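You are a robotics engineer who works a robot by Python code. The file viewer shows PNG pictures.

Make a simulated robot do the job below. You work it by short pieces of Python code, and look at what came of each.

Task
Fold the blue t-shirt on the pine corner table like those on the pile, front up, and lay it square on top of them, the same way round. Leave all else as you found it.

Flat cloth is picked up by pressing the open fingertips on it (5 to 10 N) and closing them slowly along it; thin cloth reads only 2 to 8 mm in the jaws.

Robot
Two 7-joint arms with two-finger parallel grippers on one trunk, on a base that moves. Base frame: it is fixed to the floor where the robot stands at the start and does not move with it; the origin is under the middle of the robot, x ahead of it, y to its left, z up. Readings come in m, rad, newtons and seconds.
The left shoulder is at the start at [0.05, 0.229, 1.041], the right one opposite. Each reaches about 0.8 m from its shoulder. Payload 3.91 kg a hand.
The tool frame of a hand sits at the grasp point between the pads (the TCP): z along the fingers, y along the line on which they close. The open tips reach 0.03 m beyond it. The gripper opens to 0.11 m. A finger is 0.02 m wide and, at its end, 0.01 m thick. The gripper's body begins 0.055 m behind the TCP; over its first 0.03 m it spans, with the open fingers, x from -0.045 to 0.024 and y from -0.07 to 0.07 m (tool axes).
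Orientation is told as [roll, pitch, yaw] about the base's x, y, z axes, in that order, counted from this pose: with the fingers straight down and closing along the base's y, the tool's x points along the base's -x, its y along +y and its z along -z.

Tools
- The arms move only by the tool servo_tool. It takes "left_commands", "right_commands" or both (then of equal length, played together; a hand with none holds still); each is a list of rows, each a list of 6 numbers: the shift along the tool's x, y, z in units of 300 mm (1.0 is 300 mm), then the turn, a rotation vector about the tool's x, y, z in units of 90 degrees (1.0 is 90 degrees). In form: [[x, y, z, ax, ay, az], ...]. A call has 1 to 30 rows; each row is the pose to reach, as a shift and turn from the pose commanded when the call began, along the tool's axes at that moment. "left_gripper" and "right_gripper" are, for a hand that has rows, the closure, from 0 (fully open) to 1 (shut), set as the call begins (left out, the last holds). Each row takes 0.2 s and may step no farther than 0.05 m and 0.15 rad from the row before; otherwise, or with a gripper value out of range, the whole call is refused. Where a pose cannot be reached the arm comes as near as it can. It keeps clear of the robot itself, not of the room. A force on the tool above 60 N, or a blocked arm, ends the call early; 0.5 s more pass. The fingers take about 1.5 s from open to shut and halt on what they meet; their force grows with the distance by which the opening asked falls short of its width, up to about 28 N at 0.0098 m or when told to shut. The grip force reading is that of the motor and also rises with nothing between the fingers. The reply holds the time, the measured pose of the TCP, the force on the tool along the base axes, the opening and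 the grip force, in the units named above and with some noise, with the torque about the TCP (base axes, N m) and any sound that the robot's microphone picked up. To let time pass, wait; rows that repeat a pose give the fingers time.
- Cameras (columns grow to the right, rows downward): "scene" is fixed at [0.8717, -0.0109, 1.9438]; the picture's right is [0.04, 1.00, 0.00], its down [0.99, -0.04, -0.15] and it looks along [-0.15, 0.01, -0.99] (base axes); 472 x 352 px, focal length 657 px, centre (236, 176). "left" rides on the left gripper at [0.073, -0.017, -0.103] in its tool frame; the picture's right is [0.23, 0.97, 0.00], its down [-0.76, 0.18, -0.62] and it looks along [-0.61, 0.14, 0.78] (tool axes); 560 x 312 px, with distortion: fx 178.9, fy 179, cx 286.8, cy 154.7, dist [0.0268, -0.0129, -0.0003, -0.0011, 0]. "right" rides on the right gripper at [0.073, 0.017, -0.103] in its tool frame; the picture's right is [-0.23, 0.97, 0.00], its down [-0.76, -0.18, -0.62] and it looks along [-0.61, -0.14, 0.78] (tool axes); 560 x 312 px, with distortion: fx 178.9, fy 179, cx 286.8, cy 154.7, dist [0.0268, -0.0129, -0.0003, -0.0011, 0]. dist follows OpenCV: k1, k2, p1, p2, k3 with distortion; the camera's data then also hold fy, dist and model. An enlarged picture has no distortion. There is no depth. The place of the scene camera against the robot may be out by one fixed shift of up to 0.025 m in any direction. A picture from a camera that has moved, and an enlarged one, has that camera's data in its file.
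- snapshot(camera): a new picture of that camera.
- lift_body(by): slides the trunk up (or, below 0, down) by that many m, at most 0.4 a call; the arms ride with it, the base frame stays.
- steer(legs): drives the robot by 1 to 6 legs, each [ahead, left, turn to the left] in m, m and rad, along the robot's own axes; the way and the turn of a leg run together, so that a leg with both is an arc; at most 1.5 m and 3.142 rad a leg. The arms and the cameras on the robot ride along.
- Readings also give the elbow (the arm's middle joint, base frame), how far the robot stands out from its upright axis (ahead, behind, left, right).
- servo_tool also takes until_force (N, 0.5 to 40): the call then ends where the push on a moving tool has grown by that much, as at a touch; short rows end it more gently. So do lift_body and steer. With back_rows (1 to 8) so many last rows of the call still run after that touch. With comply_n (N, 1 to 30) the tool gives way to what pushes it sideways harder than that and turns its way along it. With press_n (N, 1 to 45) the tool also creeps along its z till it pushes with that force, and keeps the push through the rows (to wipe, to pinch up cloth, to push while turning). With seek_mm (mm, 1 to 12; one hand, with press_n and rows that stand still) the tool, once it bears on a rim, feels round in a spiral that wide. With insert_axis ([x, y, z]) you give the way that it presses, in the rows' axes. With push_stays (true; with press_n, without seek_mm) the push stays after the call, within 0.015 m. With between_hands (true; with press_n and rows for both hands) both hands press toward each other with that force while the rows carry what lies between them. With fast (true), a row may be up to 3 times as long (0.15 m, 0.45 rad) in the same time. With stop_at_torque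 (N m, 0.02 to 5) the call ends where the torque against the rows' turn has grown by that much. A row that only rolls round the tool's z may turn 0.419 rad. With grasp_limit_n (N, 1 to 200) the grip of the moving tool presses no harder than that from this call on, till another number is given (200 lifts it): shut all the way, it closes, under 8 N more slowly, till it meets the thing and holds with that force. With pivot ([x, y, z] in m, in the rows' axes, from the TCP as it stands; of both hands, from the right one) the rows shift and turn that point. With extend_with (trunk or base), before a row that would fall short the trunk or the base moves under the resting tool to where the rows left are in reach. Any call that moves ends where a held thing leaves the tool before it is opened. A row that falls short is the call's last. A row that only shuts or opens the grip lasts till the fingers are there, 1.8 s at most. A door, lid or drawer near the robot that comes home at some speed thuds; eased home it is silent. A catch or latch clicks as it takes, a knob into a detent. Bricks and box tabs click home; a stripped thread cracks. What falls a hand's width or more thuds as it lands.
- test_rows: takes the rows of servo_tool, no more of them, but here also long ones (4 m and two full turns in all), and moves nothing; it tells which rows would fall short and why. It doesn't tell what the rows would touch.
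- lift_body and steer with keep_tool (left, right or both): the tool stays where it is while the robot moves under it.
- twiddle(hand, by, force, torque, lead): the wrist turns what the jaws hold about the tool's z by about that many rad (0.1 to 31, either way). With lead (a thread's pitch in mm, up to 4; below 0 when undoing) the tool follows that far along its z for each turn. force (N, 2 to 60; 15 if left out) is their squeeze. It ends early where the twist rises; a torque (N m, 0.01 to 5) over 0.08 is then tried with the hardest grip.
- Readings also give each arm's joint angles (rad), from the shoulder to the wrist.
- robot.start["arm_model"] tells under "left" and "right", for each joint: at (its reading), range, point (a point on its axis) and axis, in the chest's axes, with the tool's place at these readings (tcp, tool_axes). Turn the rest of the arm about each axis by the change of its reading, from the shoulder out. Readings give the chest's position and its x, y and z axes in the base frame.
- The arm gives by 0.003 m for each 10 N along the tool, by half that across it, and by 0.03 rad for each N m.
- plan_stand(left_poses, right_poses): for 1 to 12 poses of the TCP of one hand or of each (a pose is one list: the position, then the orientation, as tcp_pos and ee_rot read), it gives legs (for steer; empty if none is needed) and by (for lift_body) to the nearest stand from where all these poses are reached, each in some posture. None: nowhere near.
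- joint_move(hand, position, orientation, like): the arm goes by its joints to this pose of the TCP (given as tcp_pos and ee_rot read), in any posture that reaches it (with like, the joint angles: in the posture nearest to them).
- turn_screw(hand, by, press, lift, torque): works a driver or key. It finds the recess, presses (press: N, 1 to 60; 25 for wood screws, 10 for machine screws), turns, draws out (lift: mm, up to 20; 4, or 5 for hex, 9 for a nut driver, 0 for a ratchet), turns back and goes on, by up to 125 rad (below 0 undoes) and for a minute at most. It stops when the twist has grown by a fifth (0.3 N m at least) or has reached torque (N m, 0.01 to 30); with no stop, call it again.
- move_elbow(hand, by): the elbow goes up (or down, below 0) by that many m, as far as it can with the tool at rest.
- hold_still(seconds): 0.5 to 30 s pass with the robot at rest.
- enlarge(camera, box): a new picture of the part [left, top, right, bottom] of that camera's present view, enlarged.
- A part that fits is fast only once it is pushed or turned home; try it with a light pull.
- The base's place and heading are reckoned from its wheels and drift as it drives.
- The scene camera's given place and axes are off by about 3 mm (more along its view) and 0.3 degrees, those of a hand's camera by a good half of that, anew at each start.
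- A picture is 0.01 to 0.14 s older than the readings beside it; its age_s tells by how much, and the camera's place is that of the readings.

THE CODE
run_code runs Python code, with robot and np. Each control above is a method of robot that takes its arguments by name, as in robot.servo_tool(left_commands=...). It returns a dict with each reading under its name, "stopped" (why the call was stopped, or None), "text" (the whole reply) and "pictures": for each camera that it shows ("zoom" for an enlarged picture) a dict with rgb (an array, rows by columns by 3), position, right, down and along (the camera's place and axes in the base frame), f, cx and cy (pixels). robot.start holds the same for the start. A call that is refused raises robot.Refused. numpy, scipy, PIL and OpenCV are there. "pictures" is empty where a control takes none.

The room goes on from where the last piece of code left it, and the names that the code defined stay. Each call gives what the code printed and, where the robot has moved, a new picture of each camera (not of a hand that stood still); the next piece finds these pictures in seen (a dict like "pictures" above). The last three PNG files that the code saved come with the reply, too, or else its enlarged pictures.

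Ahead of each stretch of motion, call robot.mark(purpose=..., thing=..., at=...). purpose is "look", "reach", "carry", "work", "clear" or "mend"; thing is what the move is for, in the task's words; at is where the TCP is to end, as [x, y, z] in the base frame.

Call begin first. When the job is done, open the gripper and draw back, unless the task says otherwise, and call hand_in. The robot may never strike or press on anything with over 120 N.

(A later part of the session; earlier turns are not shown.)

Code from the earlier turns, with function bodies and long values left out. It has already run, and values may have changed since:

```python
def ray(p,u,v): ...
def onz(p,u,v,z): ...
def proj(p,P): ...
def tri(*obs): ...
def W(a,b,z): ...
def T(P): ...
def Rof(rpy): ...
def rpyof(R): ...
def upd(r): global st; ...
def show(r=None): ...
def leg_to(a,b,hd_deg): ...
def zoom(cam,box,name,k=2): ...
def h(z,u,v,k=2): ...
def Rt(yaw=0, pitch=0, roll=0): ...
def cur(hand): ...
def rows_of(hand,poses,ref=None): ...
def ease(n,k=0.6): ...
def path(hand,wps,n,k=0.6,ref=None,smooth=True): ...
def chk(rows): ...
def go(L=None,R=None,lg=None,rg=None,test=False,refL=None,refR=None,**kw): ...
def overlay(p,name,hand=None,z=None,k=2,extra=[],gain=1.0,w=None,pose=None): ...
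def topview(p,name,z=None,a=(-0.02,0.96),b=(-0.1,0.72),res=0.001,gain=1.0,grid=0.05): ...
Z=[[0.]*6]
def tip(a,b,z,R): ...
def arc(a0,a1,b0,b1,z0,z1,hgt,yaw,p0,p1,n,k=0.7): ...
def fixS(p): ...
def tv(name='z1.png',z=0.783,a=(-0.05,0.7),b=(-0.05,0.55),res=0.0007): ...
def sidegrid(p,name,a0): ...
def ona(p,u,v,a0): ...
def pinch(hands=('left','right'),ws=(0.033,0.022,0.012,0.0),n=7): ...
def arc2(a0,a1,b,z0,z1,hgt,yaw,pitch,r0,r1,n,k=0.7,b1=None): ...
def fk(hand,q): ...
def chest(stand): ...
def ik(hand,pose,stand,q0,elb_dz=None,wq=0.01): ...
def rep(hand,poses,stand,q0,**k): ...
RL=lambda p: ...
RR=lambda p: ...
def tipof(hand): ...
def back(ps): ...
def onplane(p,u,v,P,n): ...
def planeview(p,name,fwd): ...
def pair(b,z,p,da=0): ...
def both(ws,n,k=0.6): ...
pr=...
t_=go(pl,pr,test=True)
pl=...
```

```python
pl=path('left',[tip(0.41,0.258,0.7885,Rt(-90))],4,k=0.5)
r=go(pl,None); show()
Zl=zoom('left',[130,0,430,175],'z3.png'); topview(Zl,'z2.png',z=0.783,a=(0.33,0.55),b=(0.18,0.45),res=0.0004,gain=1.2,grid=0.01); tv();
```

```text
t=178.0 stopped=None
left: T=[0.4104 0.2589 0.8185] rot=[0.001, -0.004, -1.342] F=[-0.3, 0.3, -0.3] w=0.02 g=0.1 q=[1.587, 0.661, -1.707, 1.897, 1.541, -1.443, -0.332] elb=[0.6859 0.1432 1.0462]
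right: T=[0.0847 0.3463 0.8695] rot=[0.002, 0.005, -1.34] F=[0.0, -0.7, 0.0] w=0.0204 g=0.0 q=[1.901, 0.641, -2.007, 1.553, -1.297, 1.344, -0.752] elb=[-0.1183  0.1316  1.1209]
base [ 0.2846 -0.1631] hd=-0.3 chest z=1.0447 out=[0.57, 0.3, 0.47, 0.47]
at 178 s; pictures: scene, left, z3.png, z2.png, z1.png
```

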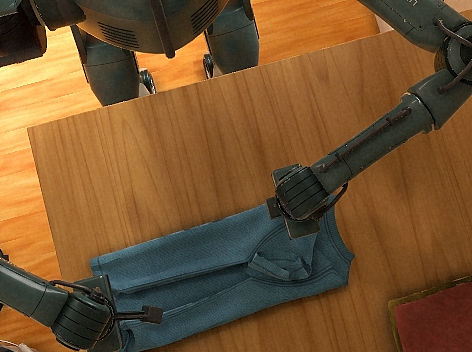

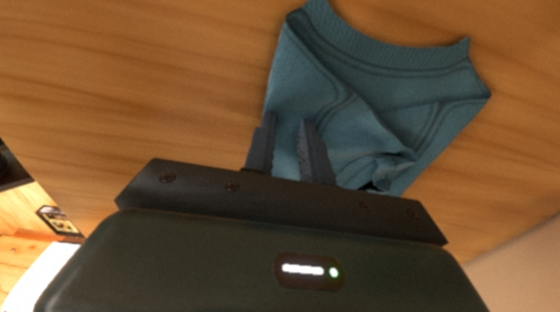

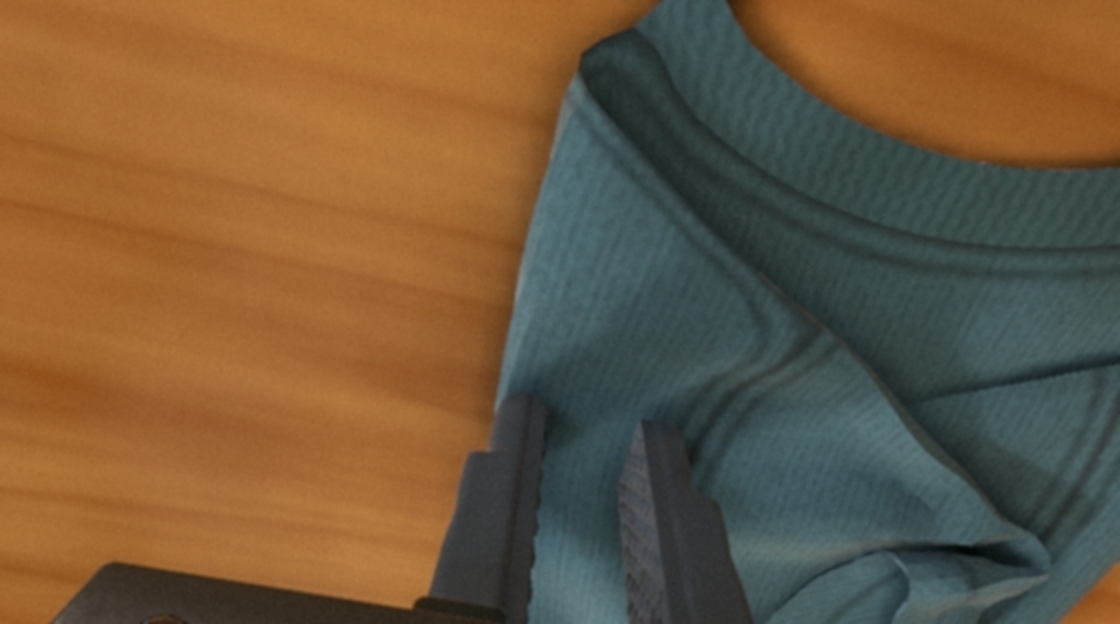

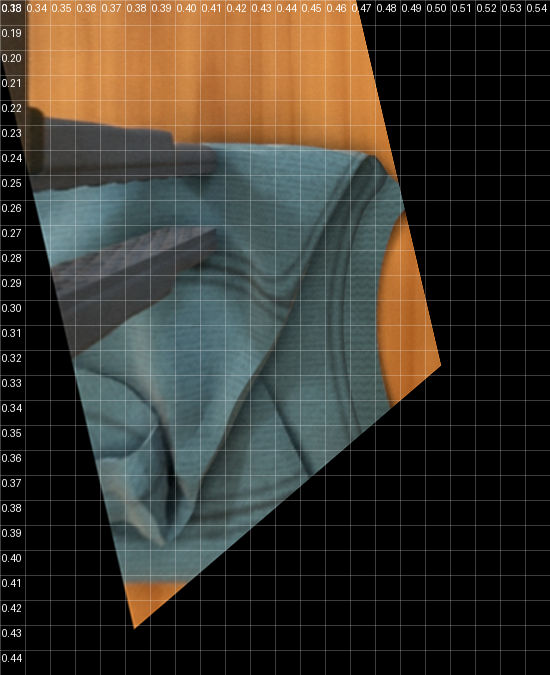

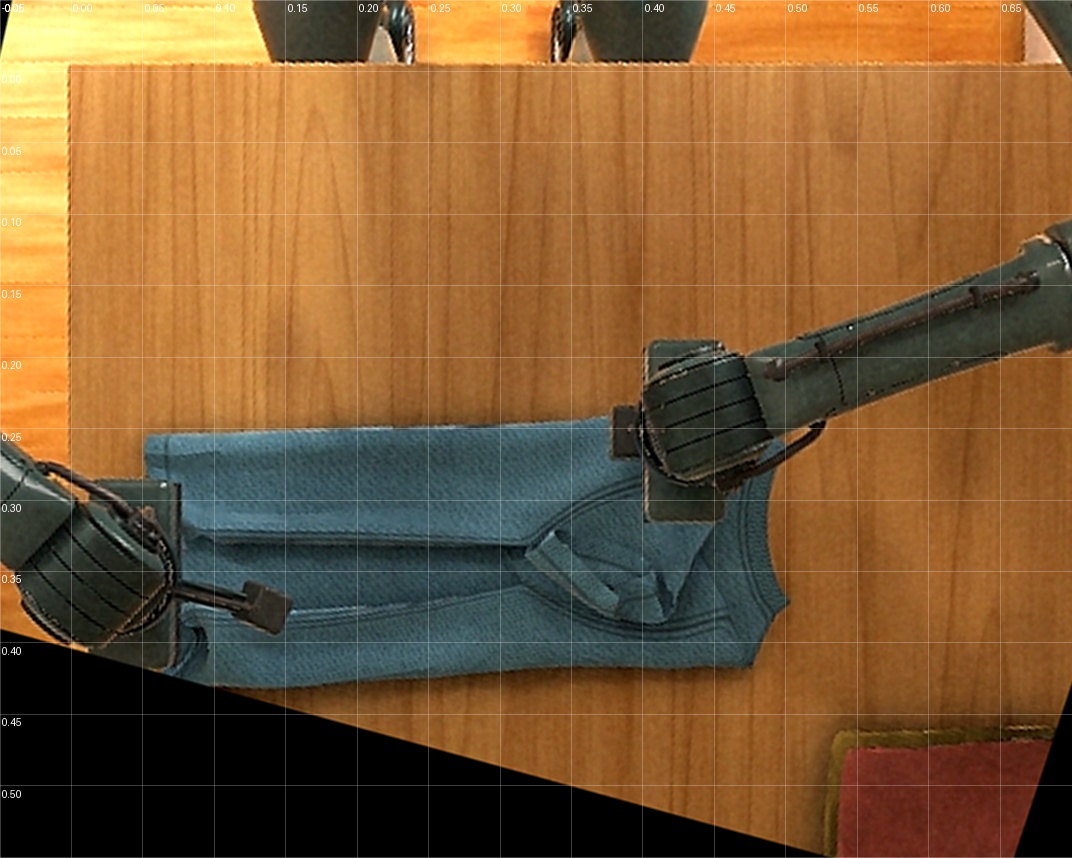

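```python
robot.mark(purpose='mend',thing='smooth the hem corner of the blue t-shirt',at=list(W(0.05,0.403,0.82)))
pl=path('left',[tip(0.41,0.257,0.83,Rt(-90)),tip(0.40,0.33,0.85,Rt(-130))],14,k=0.5)
pr=path('right',[tip(0.125,0.39,0.83,Rt(-90)),tip(0.135,0.403,0.805,Rt(-90)),tip(0.118,0.403,0.792,Rt(-90)),tip(0.055,0.403,0.791,Rt(-90)),tip(0.045,0.40,0.83,Rt(-90))],14,k=0.3)
t_=go(pl,pr,test=True)
if 'every row' in t_['text']: r=go(pl,pr); show()
tv(); zoom('right',[130,0,430,170],'z2.png');
```

```text
[(0.0176, 0.075), (0.021, 0.002)]
every row is in reach
t=181.3 stopped=None
left: T=[0.3989 0.3301 0.8797] rot=[-0.005, 0.002, -2.045] F=[-0.8, 0.1, -0.6] w=0.02 g=0.0 q=[1.656, 0.524, -1.613, 1.571, 1.644, -1.576, -1.225] elb=[0.6484 0.1633 1.068 ]
right: T=[0.0447 0.3998 0.861 ] rot=[0.002, 0.0, -1.34] F=[0.3, -0.2, -0.3] w=0.0204 g=0.1 q=[1.813, 0.597, -1.974, 1.265, -1.299, 1.382, -0.974] elb=[-0.1061  0.1447  1.1012]
base [ 0.2846 -0.1631] hd=-0.3 chest z=1.0452 out=[0.62, 0.3, 0.43, 0.46]
at 181 s; pictures: scene, right, left, z1.png, z2.png
```

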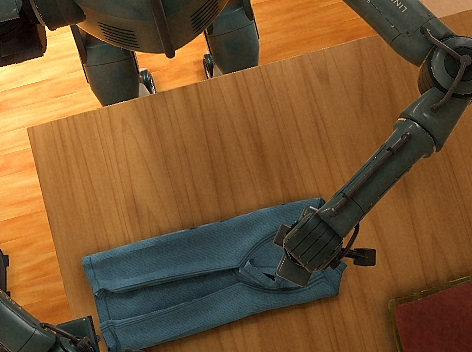

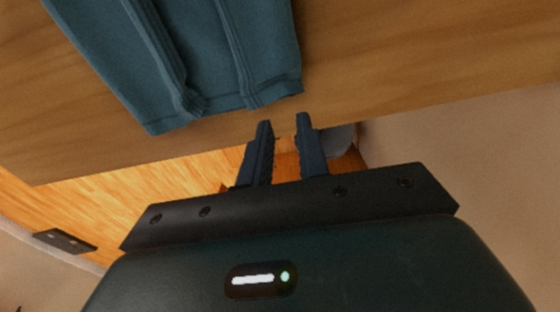

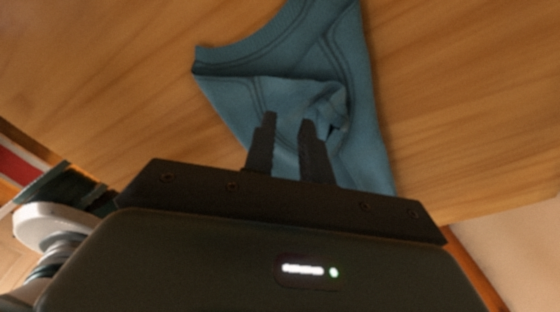

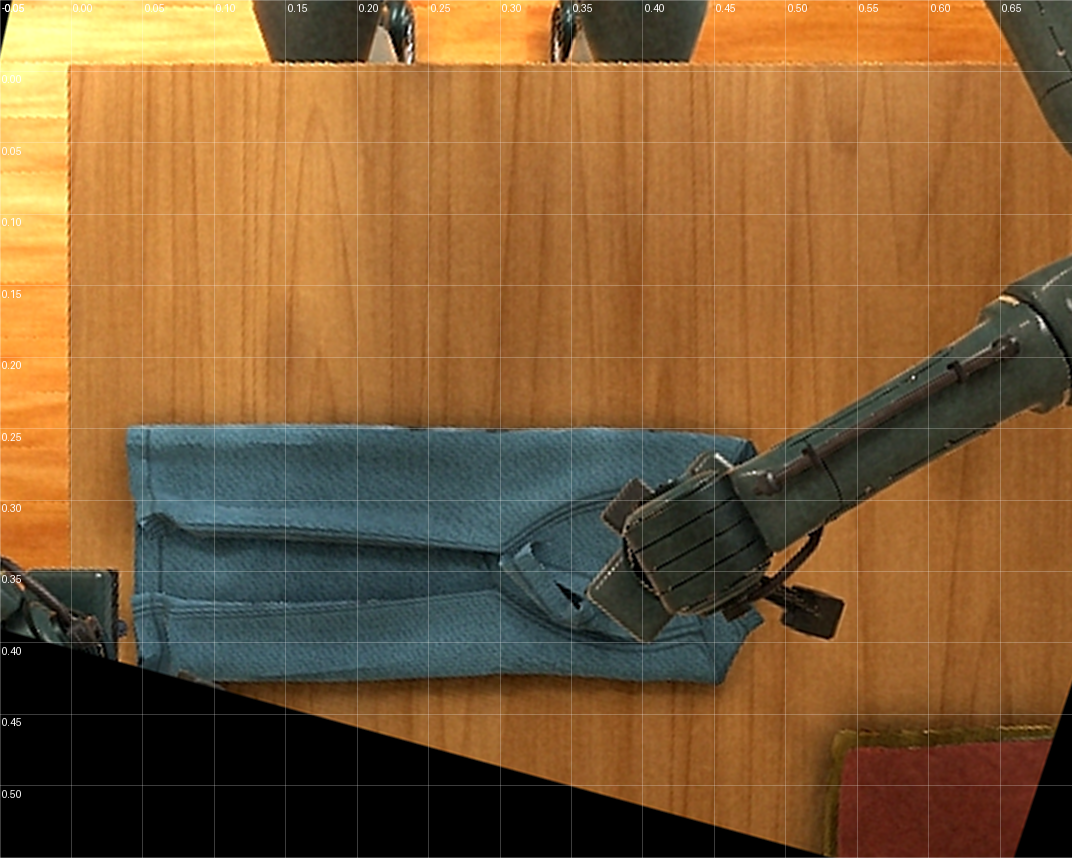

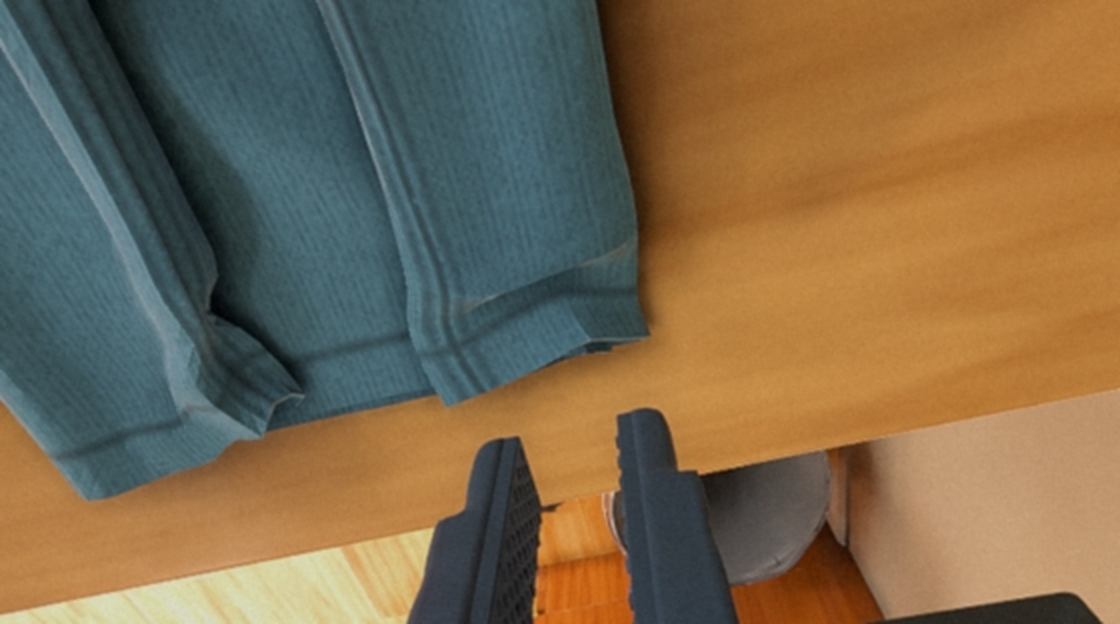

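```python
robot.mark(purpose='reach',thing='shoulders of the blue t-shirt',at=list(W(0.462,0.413,0.812)))
r=upd(robot.steer(legs=[[0.02,0.075,0]])); show()
pl=path('left',[(W(0.47,0.40,0.875),Rt(-160,0,-6)),tip(0.455,0.413,0.818,Rt(-179.9,0,-10))],15,k=0.4)
pr=path('right',[(W(0.29,0.29,0.885),Rt(-40,0,-3)),tip(0.472,0.270,0.822,Rt(0,3,-10))],15,k=0.4)
t_=go(pl,pr,test=True)
if 'every row' in t_['text']:
    r=go(pl,pr,lg=0.044,rg=0.042); show()
    zr=robot.enlarge(camera='right',box=[180,40,400,170])['pictures']['zoom']; overlay(zr,'z1.png','right',z=0.778)
    zl=robot.enlarge(camera='left',box=[180,40,400,170])['pictures']['zoom']; overlay(zl,'z2.png','left',z=0.778)
```

```text
t=182.7 stopped=None
left: T=[0.4746 0.3505 0.8797] rot=[-0.003, 0.004, -2.045] F=[-0.5, -0.1, -0.4] w=0.02 g=0.1 q=[1.656, 0.524, -1.613, 1.573, 1.644, -1.576, -1.222] elb=[0.7243 0.1851 1.068 ]
right: T=[0.1204 0.42   0.8609] rot=[0.002, -0.002, -1.342] F=[0.1, -0.3, 0.3] w=0.0204 g=0.1 q=[1.812, 0.593, -1.974, 1.262, -1.299, 1.382, -0.974] elb=[-0.0296  0.1646  1.1011]
base [ 0.3597 -0.1436] hd=-0.2 chest z=1.0451 out=[0.62, 0.3, 0.43, 0.46]
[(0.0065, 0.072), (0.0312, 0.13)]
every row is in reach
t=186.2 stopped=None
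left: T=[0.46   0.4132 0.8476] rot=[0.173, -0.002, -2.913] F=[-0.2, 0.0, -0.4] w=0.044 g=0.0 q=[1.536, 0.438, -1.546, 1.262, 1.658, -1.443, -2.32] elb=[0.7003 0.1956 1.0358]
right: T=[0.4775 0.2686 0.8517] rot=[-0.176, -0.052, 0.239] F=[0.6, -0.1, 0.0] w=0.0425 g=0.1 q=[1.768, -0.244, -1.827, 1.239, -1.363, 1.518, -1.716] elb=[0.223  0.1955 1.0979]
base [ 0.36   -0.1435] hd=-0.2 chest z=1.0451 out=[0.66, 0.3, 0.41, 0.3]
at 186 s; pictures: scene, right, left, z1.png, z2.png
```

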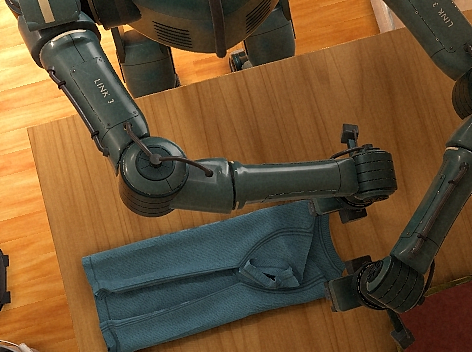

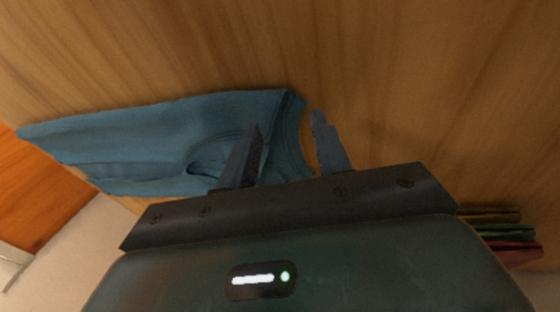

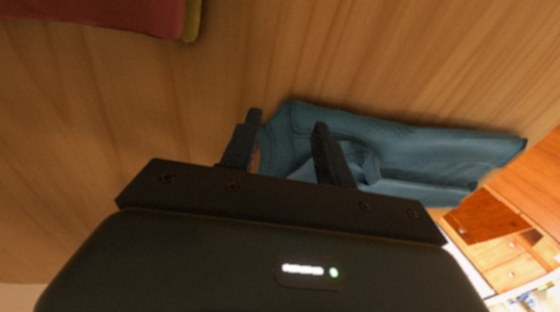

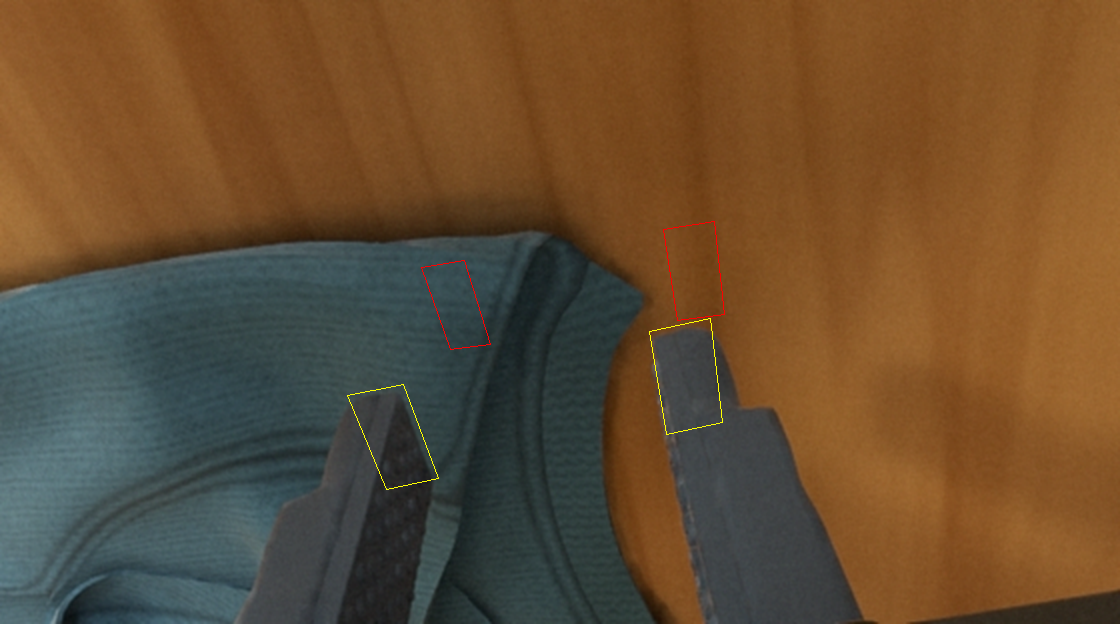

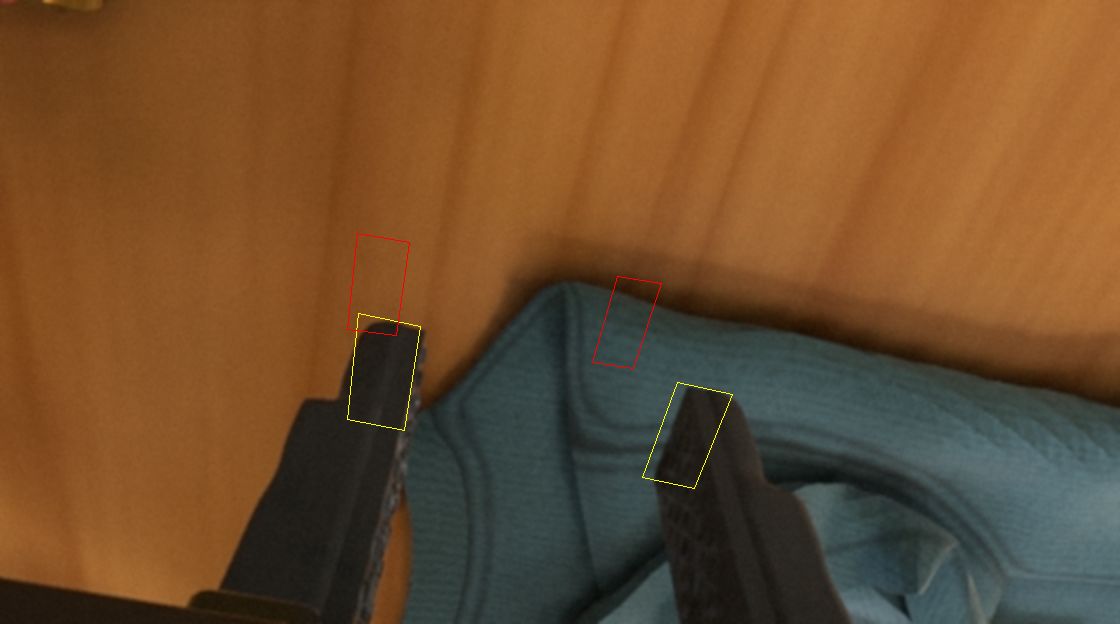

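```python
pl=path('left',[tip(0.445,0.403,0.803,Rt(-179.9,0,-8)),tip(0.444,0.403,0.778,Rt(-179.9,0,-7))],8,k=0)
pr=path('right',[tip(0.468,0.269,0.807,Rt(0,2,-8)),tip(0.468,0.269,0.782,Rt(0,2,-7))],8,k=0)
r=go(pl,pr,rg=0.048,until_force=3); show()
r=upd(robot.servo_tool(left_commands=Z*4,right_commands=Z*4,press_n=7)); show()
zoom('right',[200,70,380,170],'z1.png'); zoom('left',[200,60,400,180],'z2.png');
```

```text
t=188.7 stopped=stopped in row 8 (right hand): the force on the tool changed by as much as was asked; the commanded pose now lies on the row's line, as far along as the tool got
left: T=[0.4485 0.4023 0.8133] rot=[0.127, 0.005, -2.913] F=[-0.4, 0.2, -0.3] w=0.044 g=0.1 q=[1.489, 0.414, -1.58, 1.299, 1.588, -1.408, -2.26] elb=[0.6936 0.1985 1.0211]
right: T=[0.4713 0.2679 0.8162] rot=[-0.126, -0.035, 0.232] F=[0.4, -0.4, 1.3] w=0.0485 g=0.0 q=[1.7, -0.201, -1.859, 1.286, -1.407, 1.428, -1.698] elb=[0.2092 0.2029 1.0781]
base [ 0.36   -0.1435] hd=-0.2 chest z=1.045 out=[0.65, 0.3, 0.4, 0.3]
t=189.7 stopped=None
left: T=[0.4472 0.4021 0.8111] rot=[0.122, 0.005, -2.911] F=[-0.1, 1.1, 6.5] w=0.044 g=0.1 q=[1.484, 0.407, -1.581, 1.29, 1.581, -1.408, -2.258] elb=[0.6914 0.1988 1.02  ]
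right: T=[0.4715 0.2678 0.8159] rot=[-0.119, -0.037, 0.232] F=[0.6, -2.3, 9.2] w=0.0477 g=0.0 q=[1.696, -0.199, -1.859, 1.286, -1.408, 1.422, -1.698] elb=[0.2089 0.2024 1.0769]
base [ 0.36   -0.1435] hd=-0.2 chest z=1.0454 out=[0.65, 0.3, 0.4, 0.3]
at 190 s; pictures: scene, right, left, z1.png, z2.png
```

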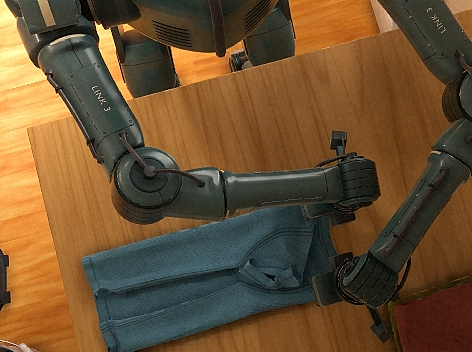

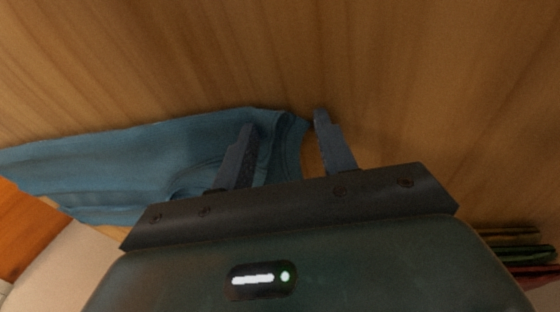

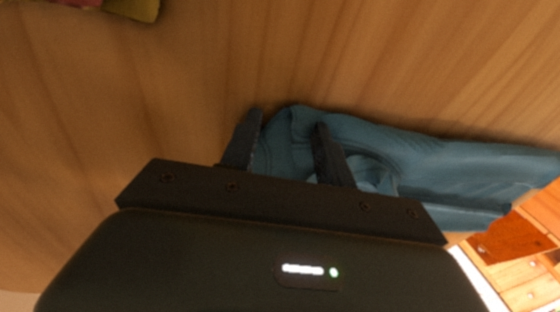

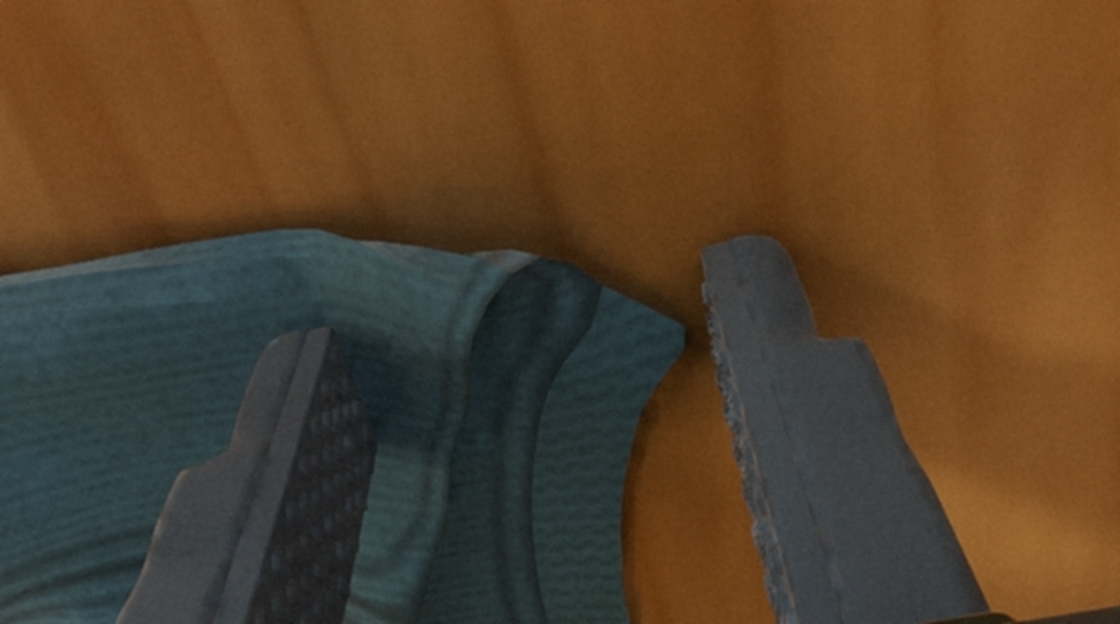

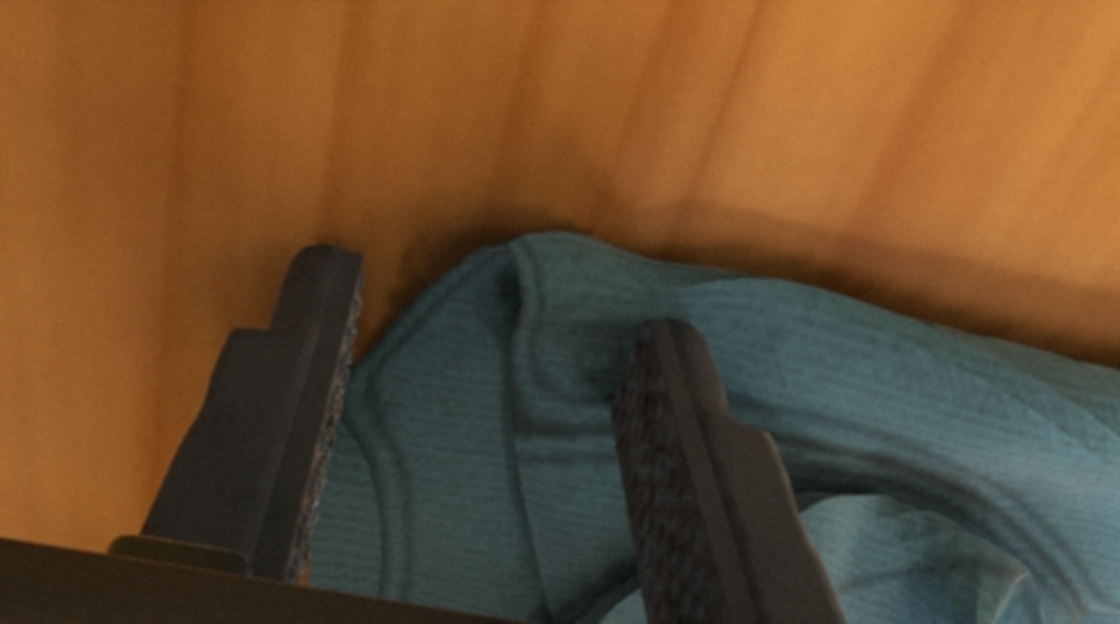

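```python
robot.mark(purpose='work',thing='fold the collar half of the blue t-shirt over its hem',at=list(W(0.09,0.403,0.84)))
pinch(ws=(0.035,0.024))
rw=[[0,0,0,0,0,0]]
pinch(ws=(0.014,0.0))
print(tipof('left'),tipof('right'))
tv('z3.png')
pl=path('left',[tip(0.435,0.403,0.835,Rt(-179.9,0,-8))],5)
pr=path('right',[tip(0.459,0.269,0.840,Rt(0,2,-8))],5)
r=go(pl,pr); show()
zoom('right',[130,40,400,190],'z1.png'); zoom('left',[190,50,460,200],'z2.png');
```

```text
0.035 190.4 None [(0.0348, 2.1, [-2.4, 4.5, 5.5], 0.8104), (0.0359, 2.5, [0.4, 4.5, 6.2], 0.8152)]
0.024 191.6 None [(0.0241, 1.3, [-1.3, 1.5, 7.6], 0.8102), (0.0244, 1.8, [0.2, 1.2, 6.0], 0.8145)]
0.014 192.2 None [(0.0155, 3.3, [-0.7, -1.1, 7.5], 0.81), (0.0163, 4.7, [0.3, -1.6, 8.5], 0.8145)]
0.0 197.5 None [(0.0078, 9.0, [0.3, -1.2, 7.5], 0.8105), (0.0063, 6.7, [1.0, -0.2, 6.2], 0.815)]
[0.442  0.4027 0.7808] [0.4669 0.2684 0.7853]
t=199.0 stopped=None
left: T=[0.4399 0.403  0.8604] rot=[0.131, -0.004, -2.904] F=[-0.4, 0.3, -0.3] w=0.0067 g=4.9 q=[1.55, 0.393, -1.524, 1.286, 1.625, -1.501, -2.236] elb=[0.6869 0.2008 1.0399]
right: T=[0.4634 0.2687 0.867 ] rot=[-0.136, -0.033, 0.23] F=[0.3, -0.3, -0.1] w=0.0052 g=3.2 q=[1.785, -0.164, -1.789, 1.318, -1.351, 1.515, -1.709] elb=[0.1991 0.2014 1.1049]
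base [ 0.36   -0.1435] hd=-0.2 chest z=1.045 out=[0.65, 0.3, 0.39, 0.3]
at 199 s; pictures: scene, right, left, z3.png, z1.png, z2.png
```

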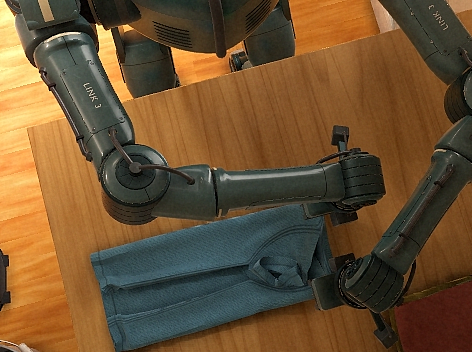

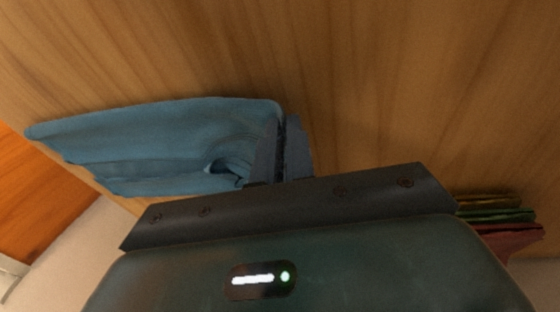

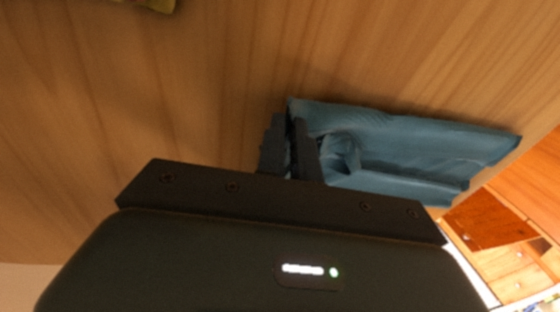

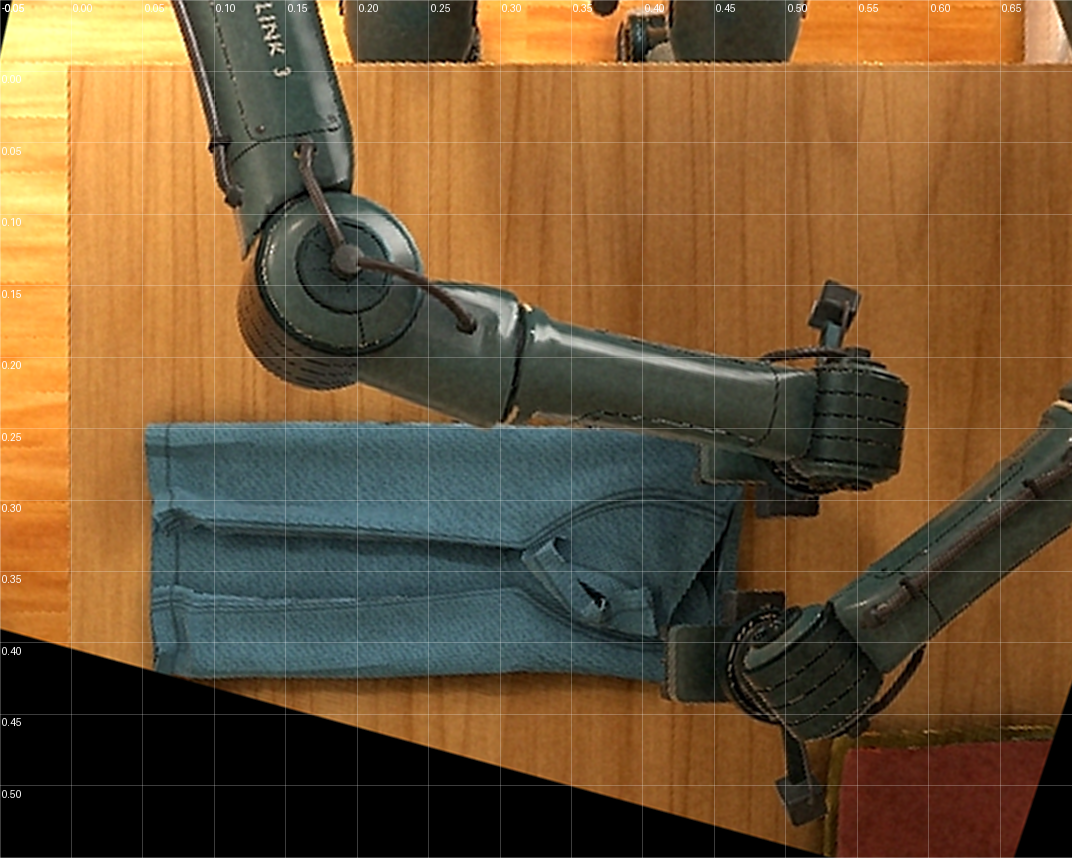

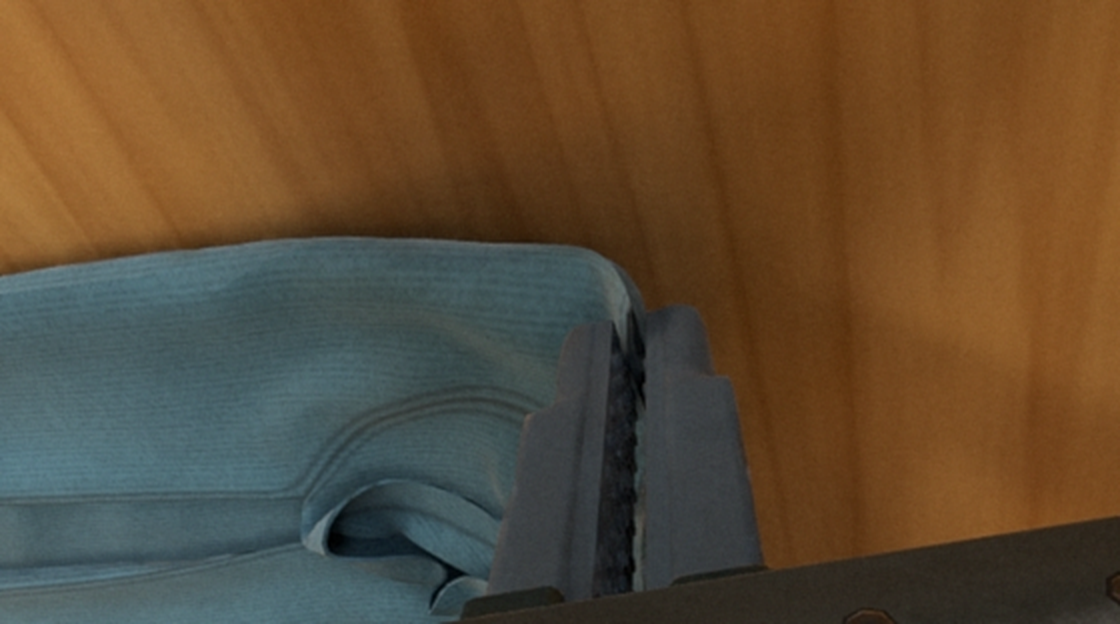

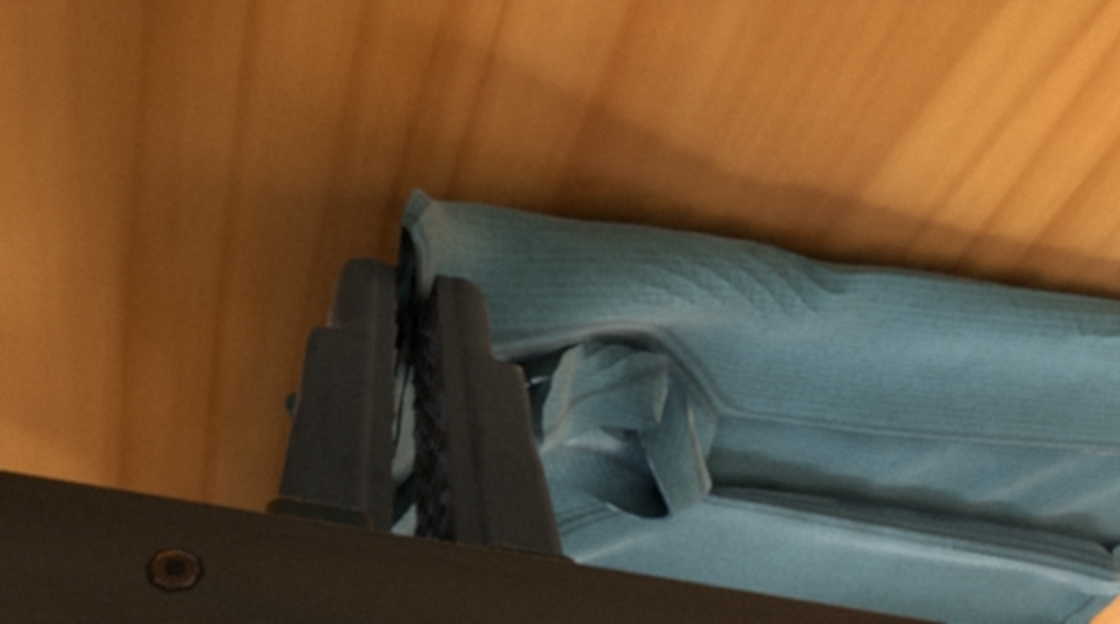

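```python
pl=path('left',[tip(0.410,0.402,0.878,Rt(-179.9,0,-6)),tip(0.372,0.400,0.912,Rt(-179.9,0,-2))],6)
pr=path('right',[tip(0.428,0.268,0.893,Rt(0,2,-6)),tip(0.381,0.266,0.938,Rt(0,2,-2))],6)
r=go(pl,pr,lg=0,rg=0); show()
r=upd(robot.steer(legs=[[0.005,-0.205,0]])); show()
zoom('right',[230,0,560,185],'z2.png'); zoom('left',[30,0,360,185],'z3.png'); tv();
```

```text
t=200.7 stopped=None
left: T=[0.3726 0.4005 0.9415] rot=[0.033, -0.002, -2.915] F=[-0.6, 0.3, -0.6] w=0.0067 g=4.7 q=[1.712, 0.14, -1.513, 1.08, 1.679, -1.679, -2.185] elb=[0.6101 0.2127 1.0899]
right: T=[0.382  0.2662 0.9676] rot=[-0.035, -0.035, 0.237] F=[0.5, 0.0, -0.2] w=0.0052 g=2.7 q=[1.932, 0.173, -1.635, 1.6, -1.255, 1.59, -1.74] elb=[0.0953 0.1927 1.153 ]
base [ 0.36   -0.1435] hd=-0.2 chest z=1.0454 out=[0.65, 0.3, 0.32, 0.32]
t=203.4 stopped=None
left: T=[0.1685 0.4038 0.9415] rot=[0.033, -0.002, -2.91] F=[-0.6, 0.3, -0.6] w=0.0067 g=4.8 q=[1.71, 0.14, -1.513, 1.082, 1.677, -1.677, -2.183] elb=[0.4055 0.2153 1.09  ]
right: T=[0.1772 0.2697 0.9672] rot=[-0.037, -0.033, 0.243] F=[0.4, -0.4, -0.2] w=0.0052 g=3.1 q=[1.932, 0.171, -1.635, 1.6, -1.255, 1.59, -1.74] elb=[-0.1092  0.1983  1.153 ]
base [ 0.1521 -0.1433] hd=0.0 chest z=1.0456 out=[0.65, 0.3, 0.32, 0.32]
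at 204 s; pictures: scene, right, left, z2.png, z3.png, z1.png
```

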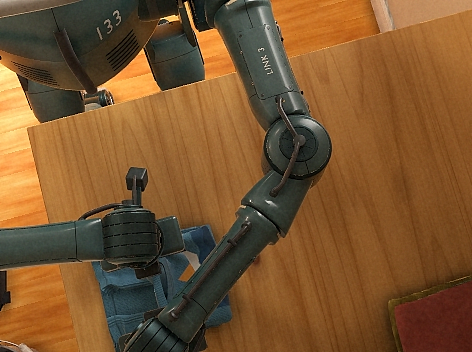

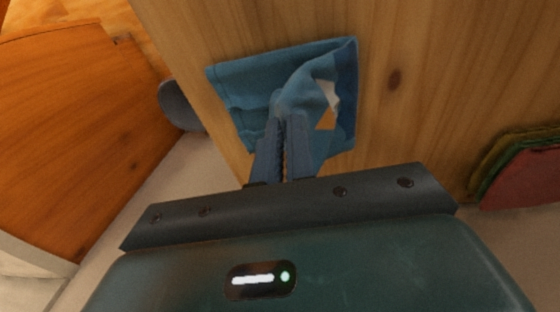

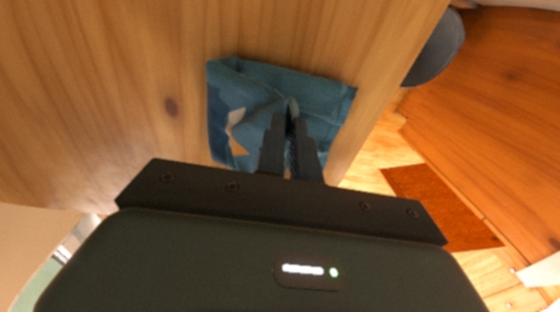

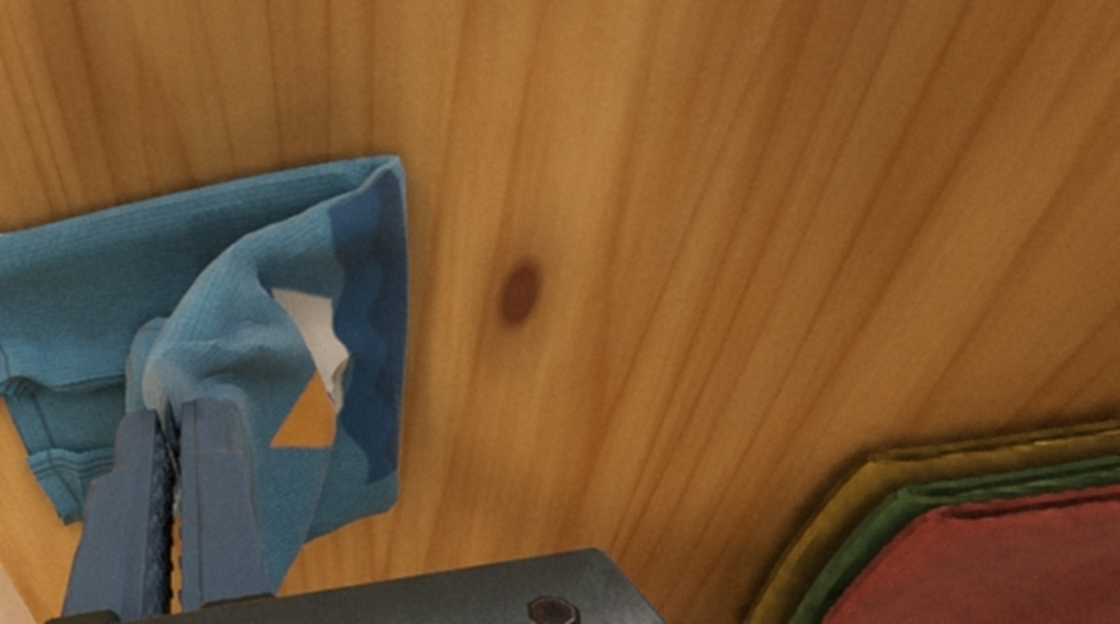

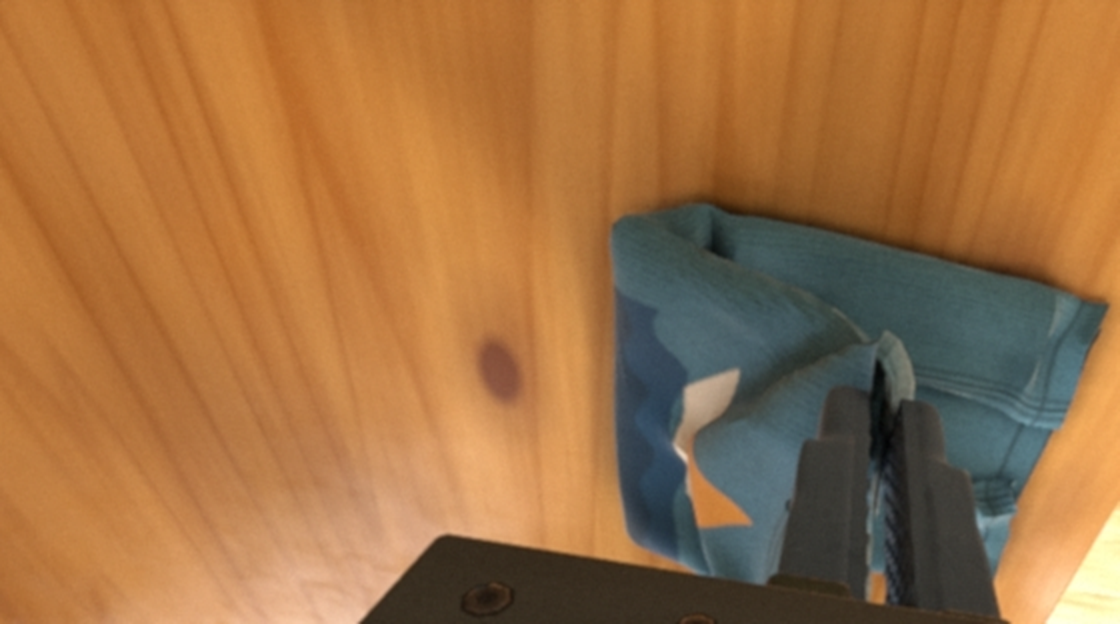

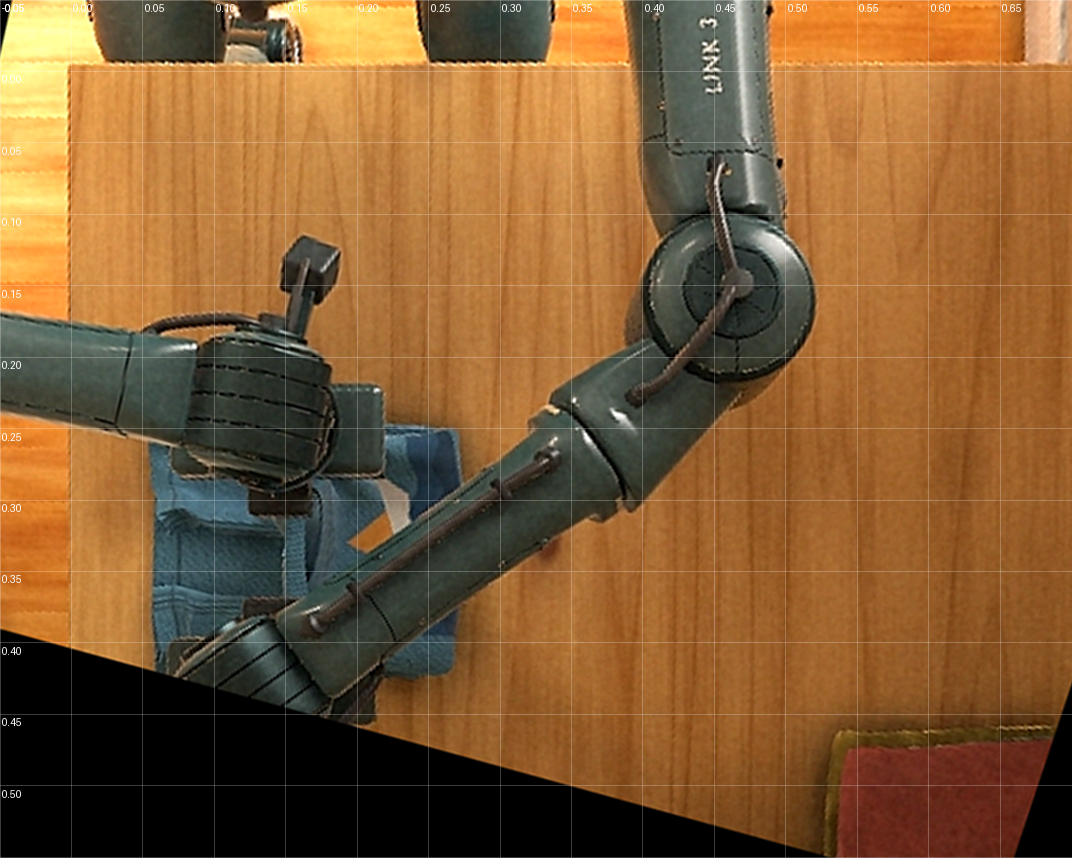

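```python
import inspect
show()
print(tipof('left'),tipof('right'))
```

```text
t=203.4 stopped=None
left: T=[0.1685 0.4038 0.9415] rot=[0.033, -0.002, -2.91] F=[-0.6, 0.3, -0.6] w=0.0067 g=4.8 q=[1.71, 0.14, -1.513, 1.082, 1.677, -1.677, -2.183] elb=[0.4055 0.2153 1.09  ]
right: T=[0.1772 0.2697 0.9672] rot=[-0.037, -0.033, 0.243] F=[0.4, -0.4, -0.2] w=0.0052 g=3.1 q=[1.932, 0.171, -1.635, 1.6, -1.255, 1.59, -1.74] elb=[-0.1092  0.1983  1.153 ]
base [ 0.1521 -0.1433] hd=0.0 chest z=1.0456 out=[0.65, 0.3, 0.32, 0.32]
[0.1675 0.4037 0.9115] [0.1761 0.2707 0.9372]
at 204 s; pictures: none, as the robot has not moved
```

```python
tv('z1.png',z=0.785,a=(-0.05,0.45),b=(0.1,0.55),res=0.0005)
pl=robot.snapshot(camera='left')['pictures']['left']; pr=robot.snapshot(camera='right')['pictures']['right']
box=[[W(0.045,0.246,0.783),W(0.27,0.246,0.783),W(0.27,0.425,0.783),W(0.045,0.425,0.783),W(0.045,0.246,0.783)]]
overlay(pl,'z2.png','left',0.785,extra=box); overlay(pr,'z3.png','right',0.785,extra=box)
```

```text
at 204 s; pictures: z1.png, z2.png, z3.png
```

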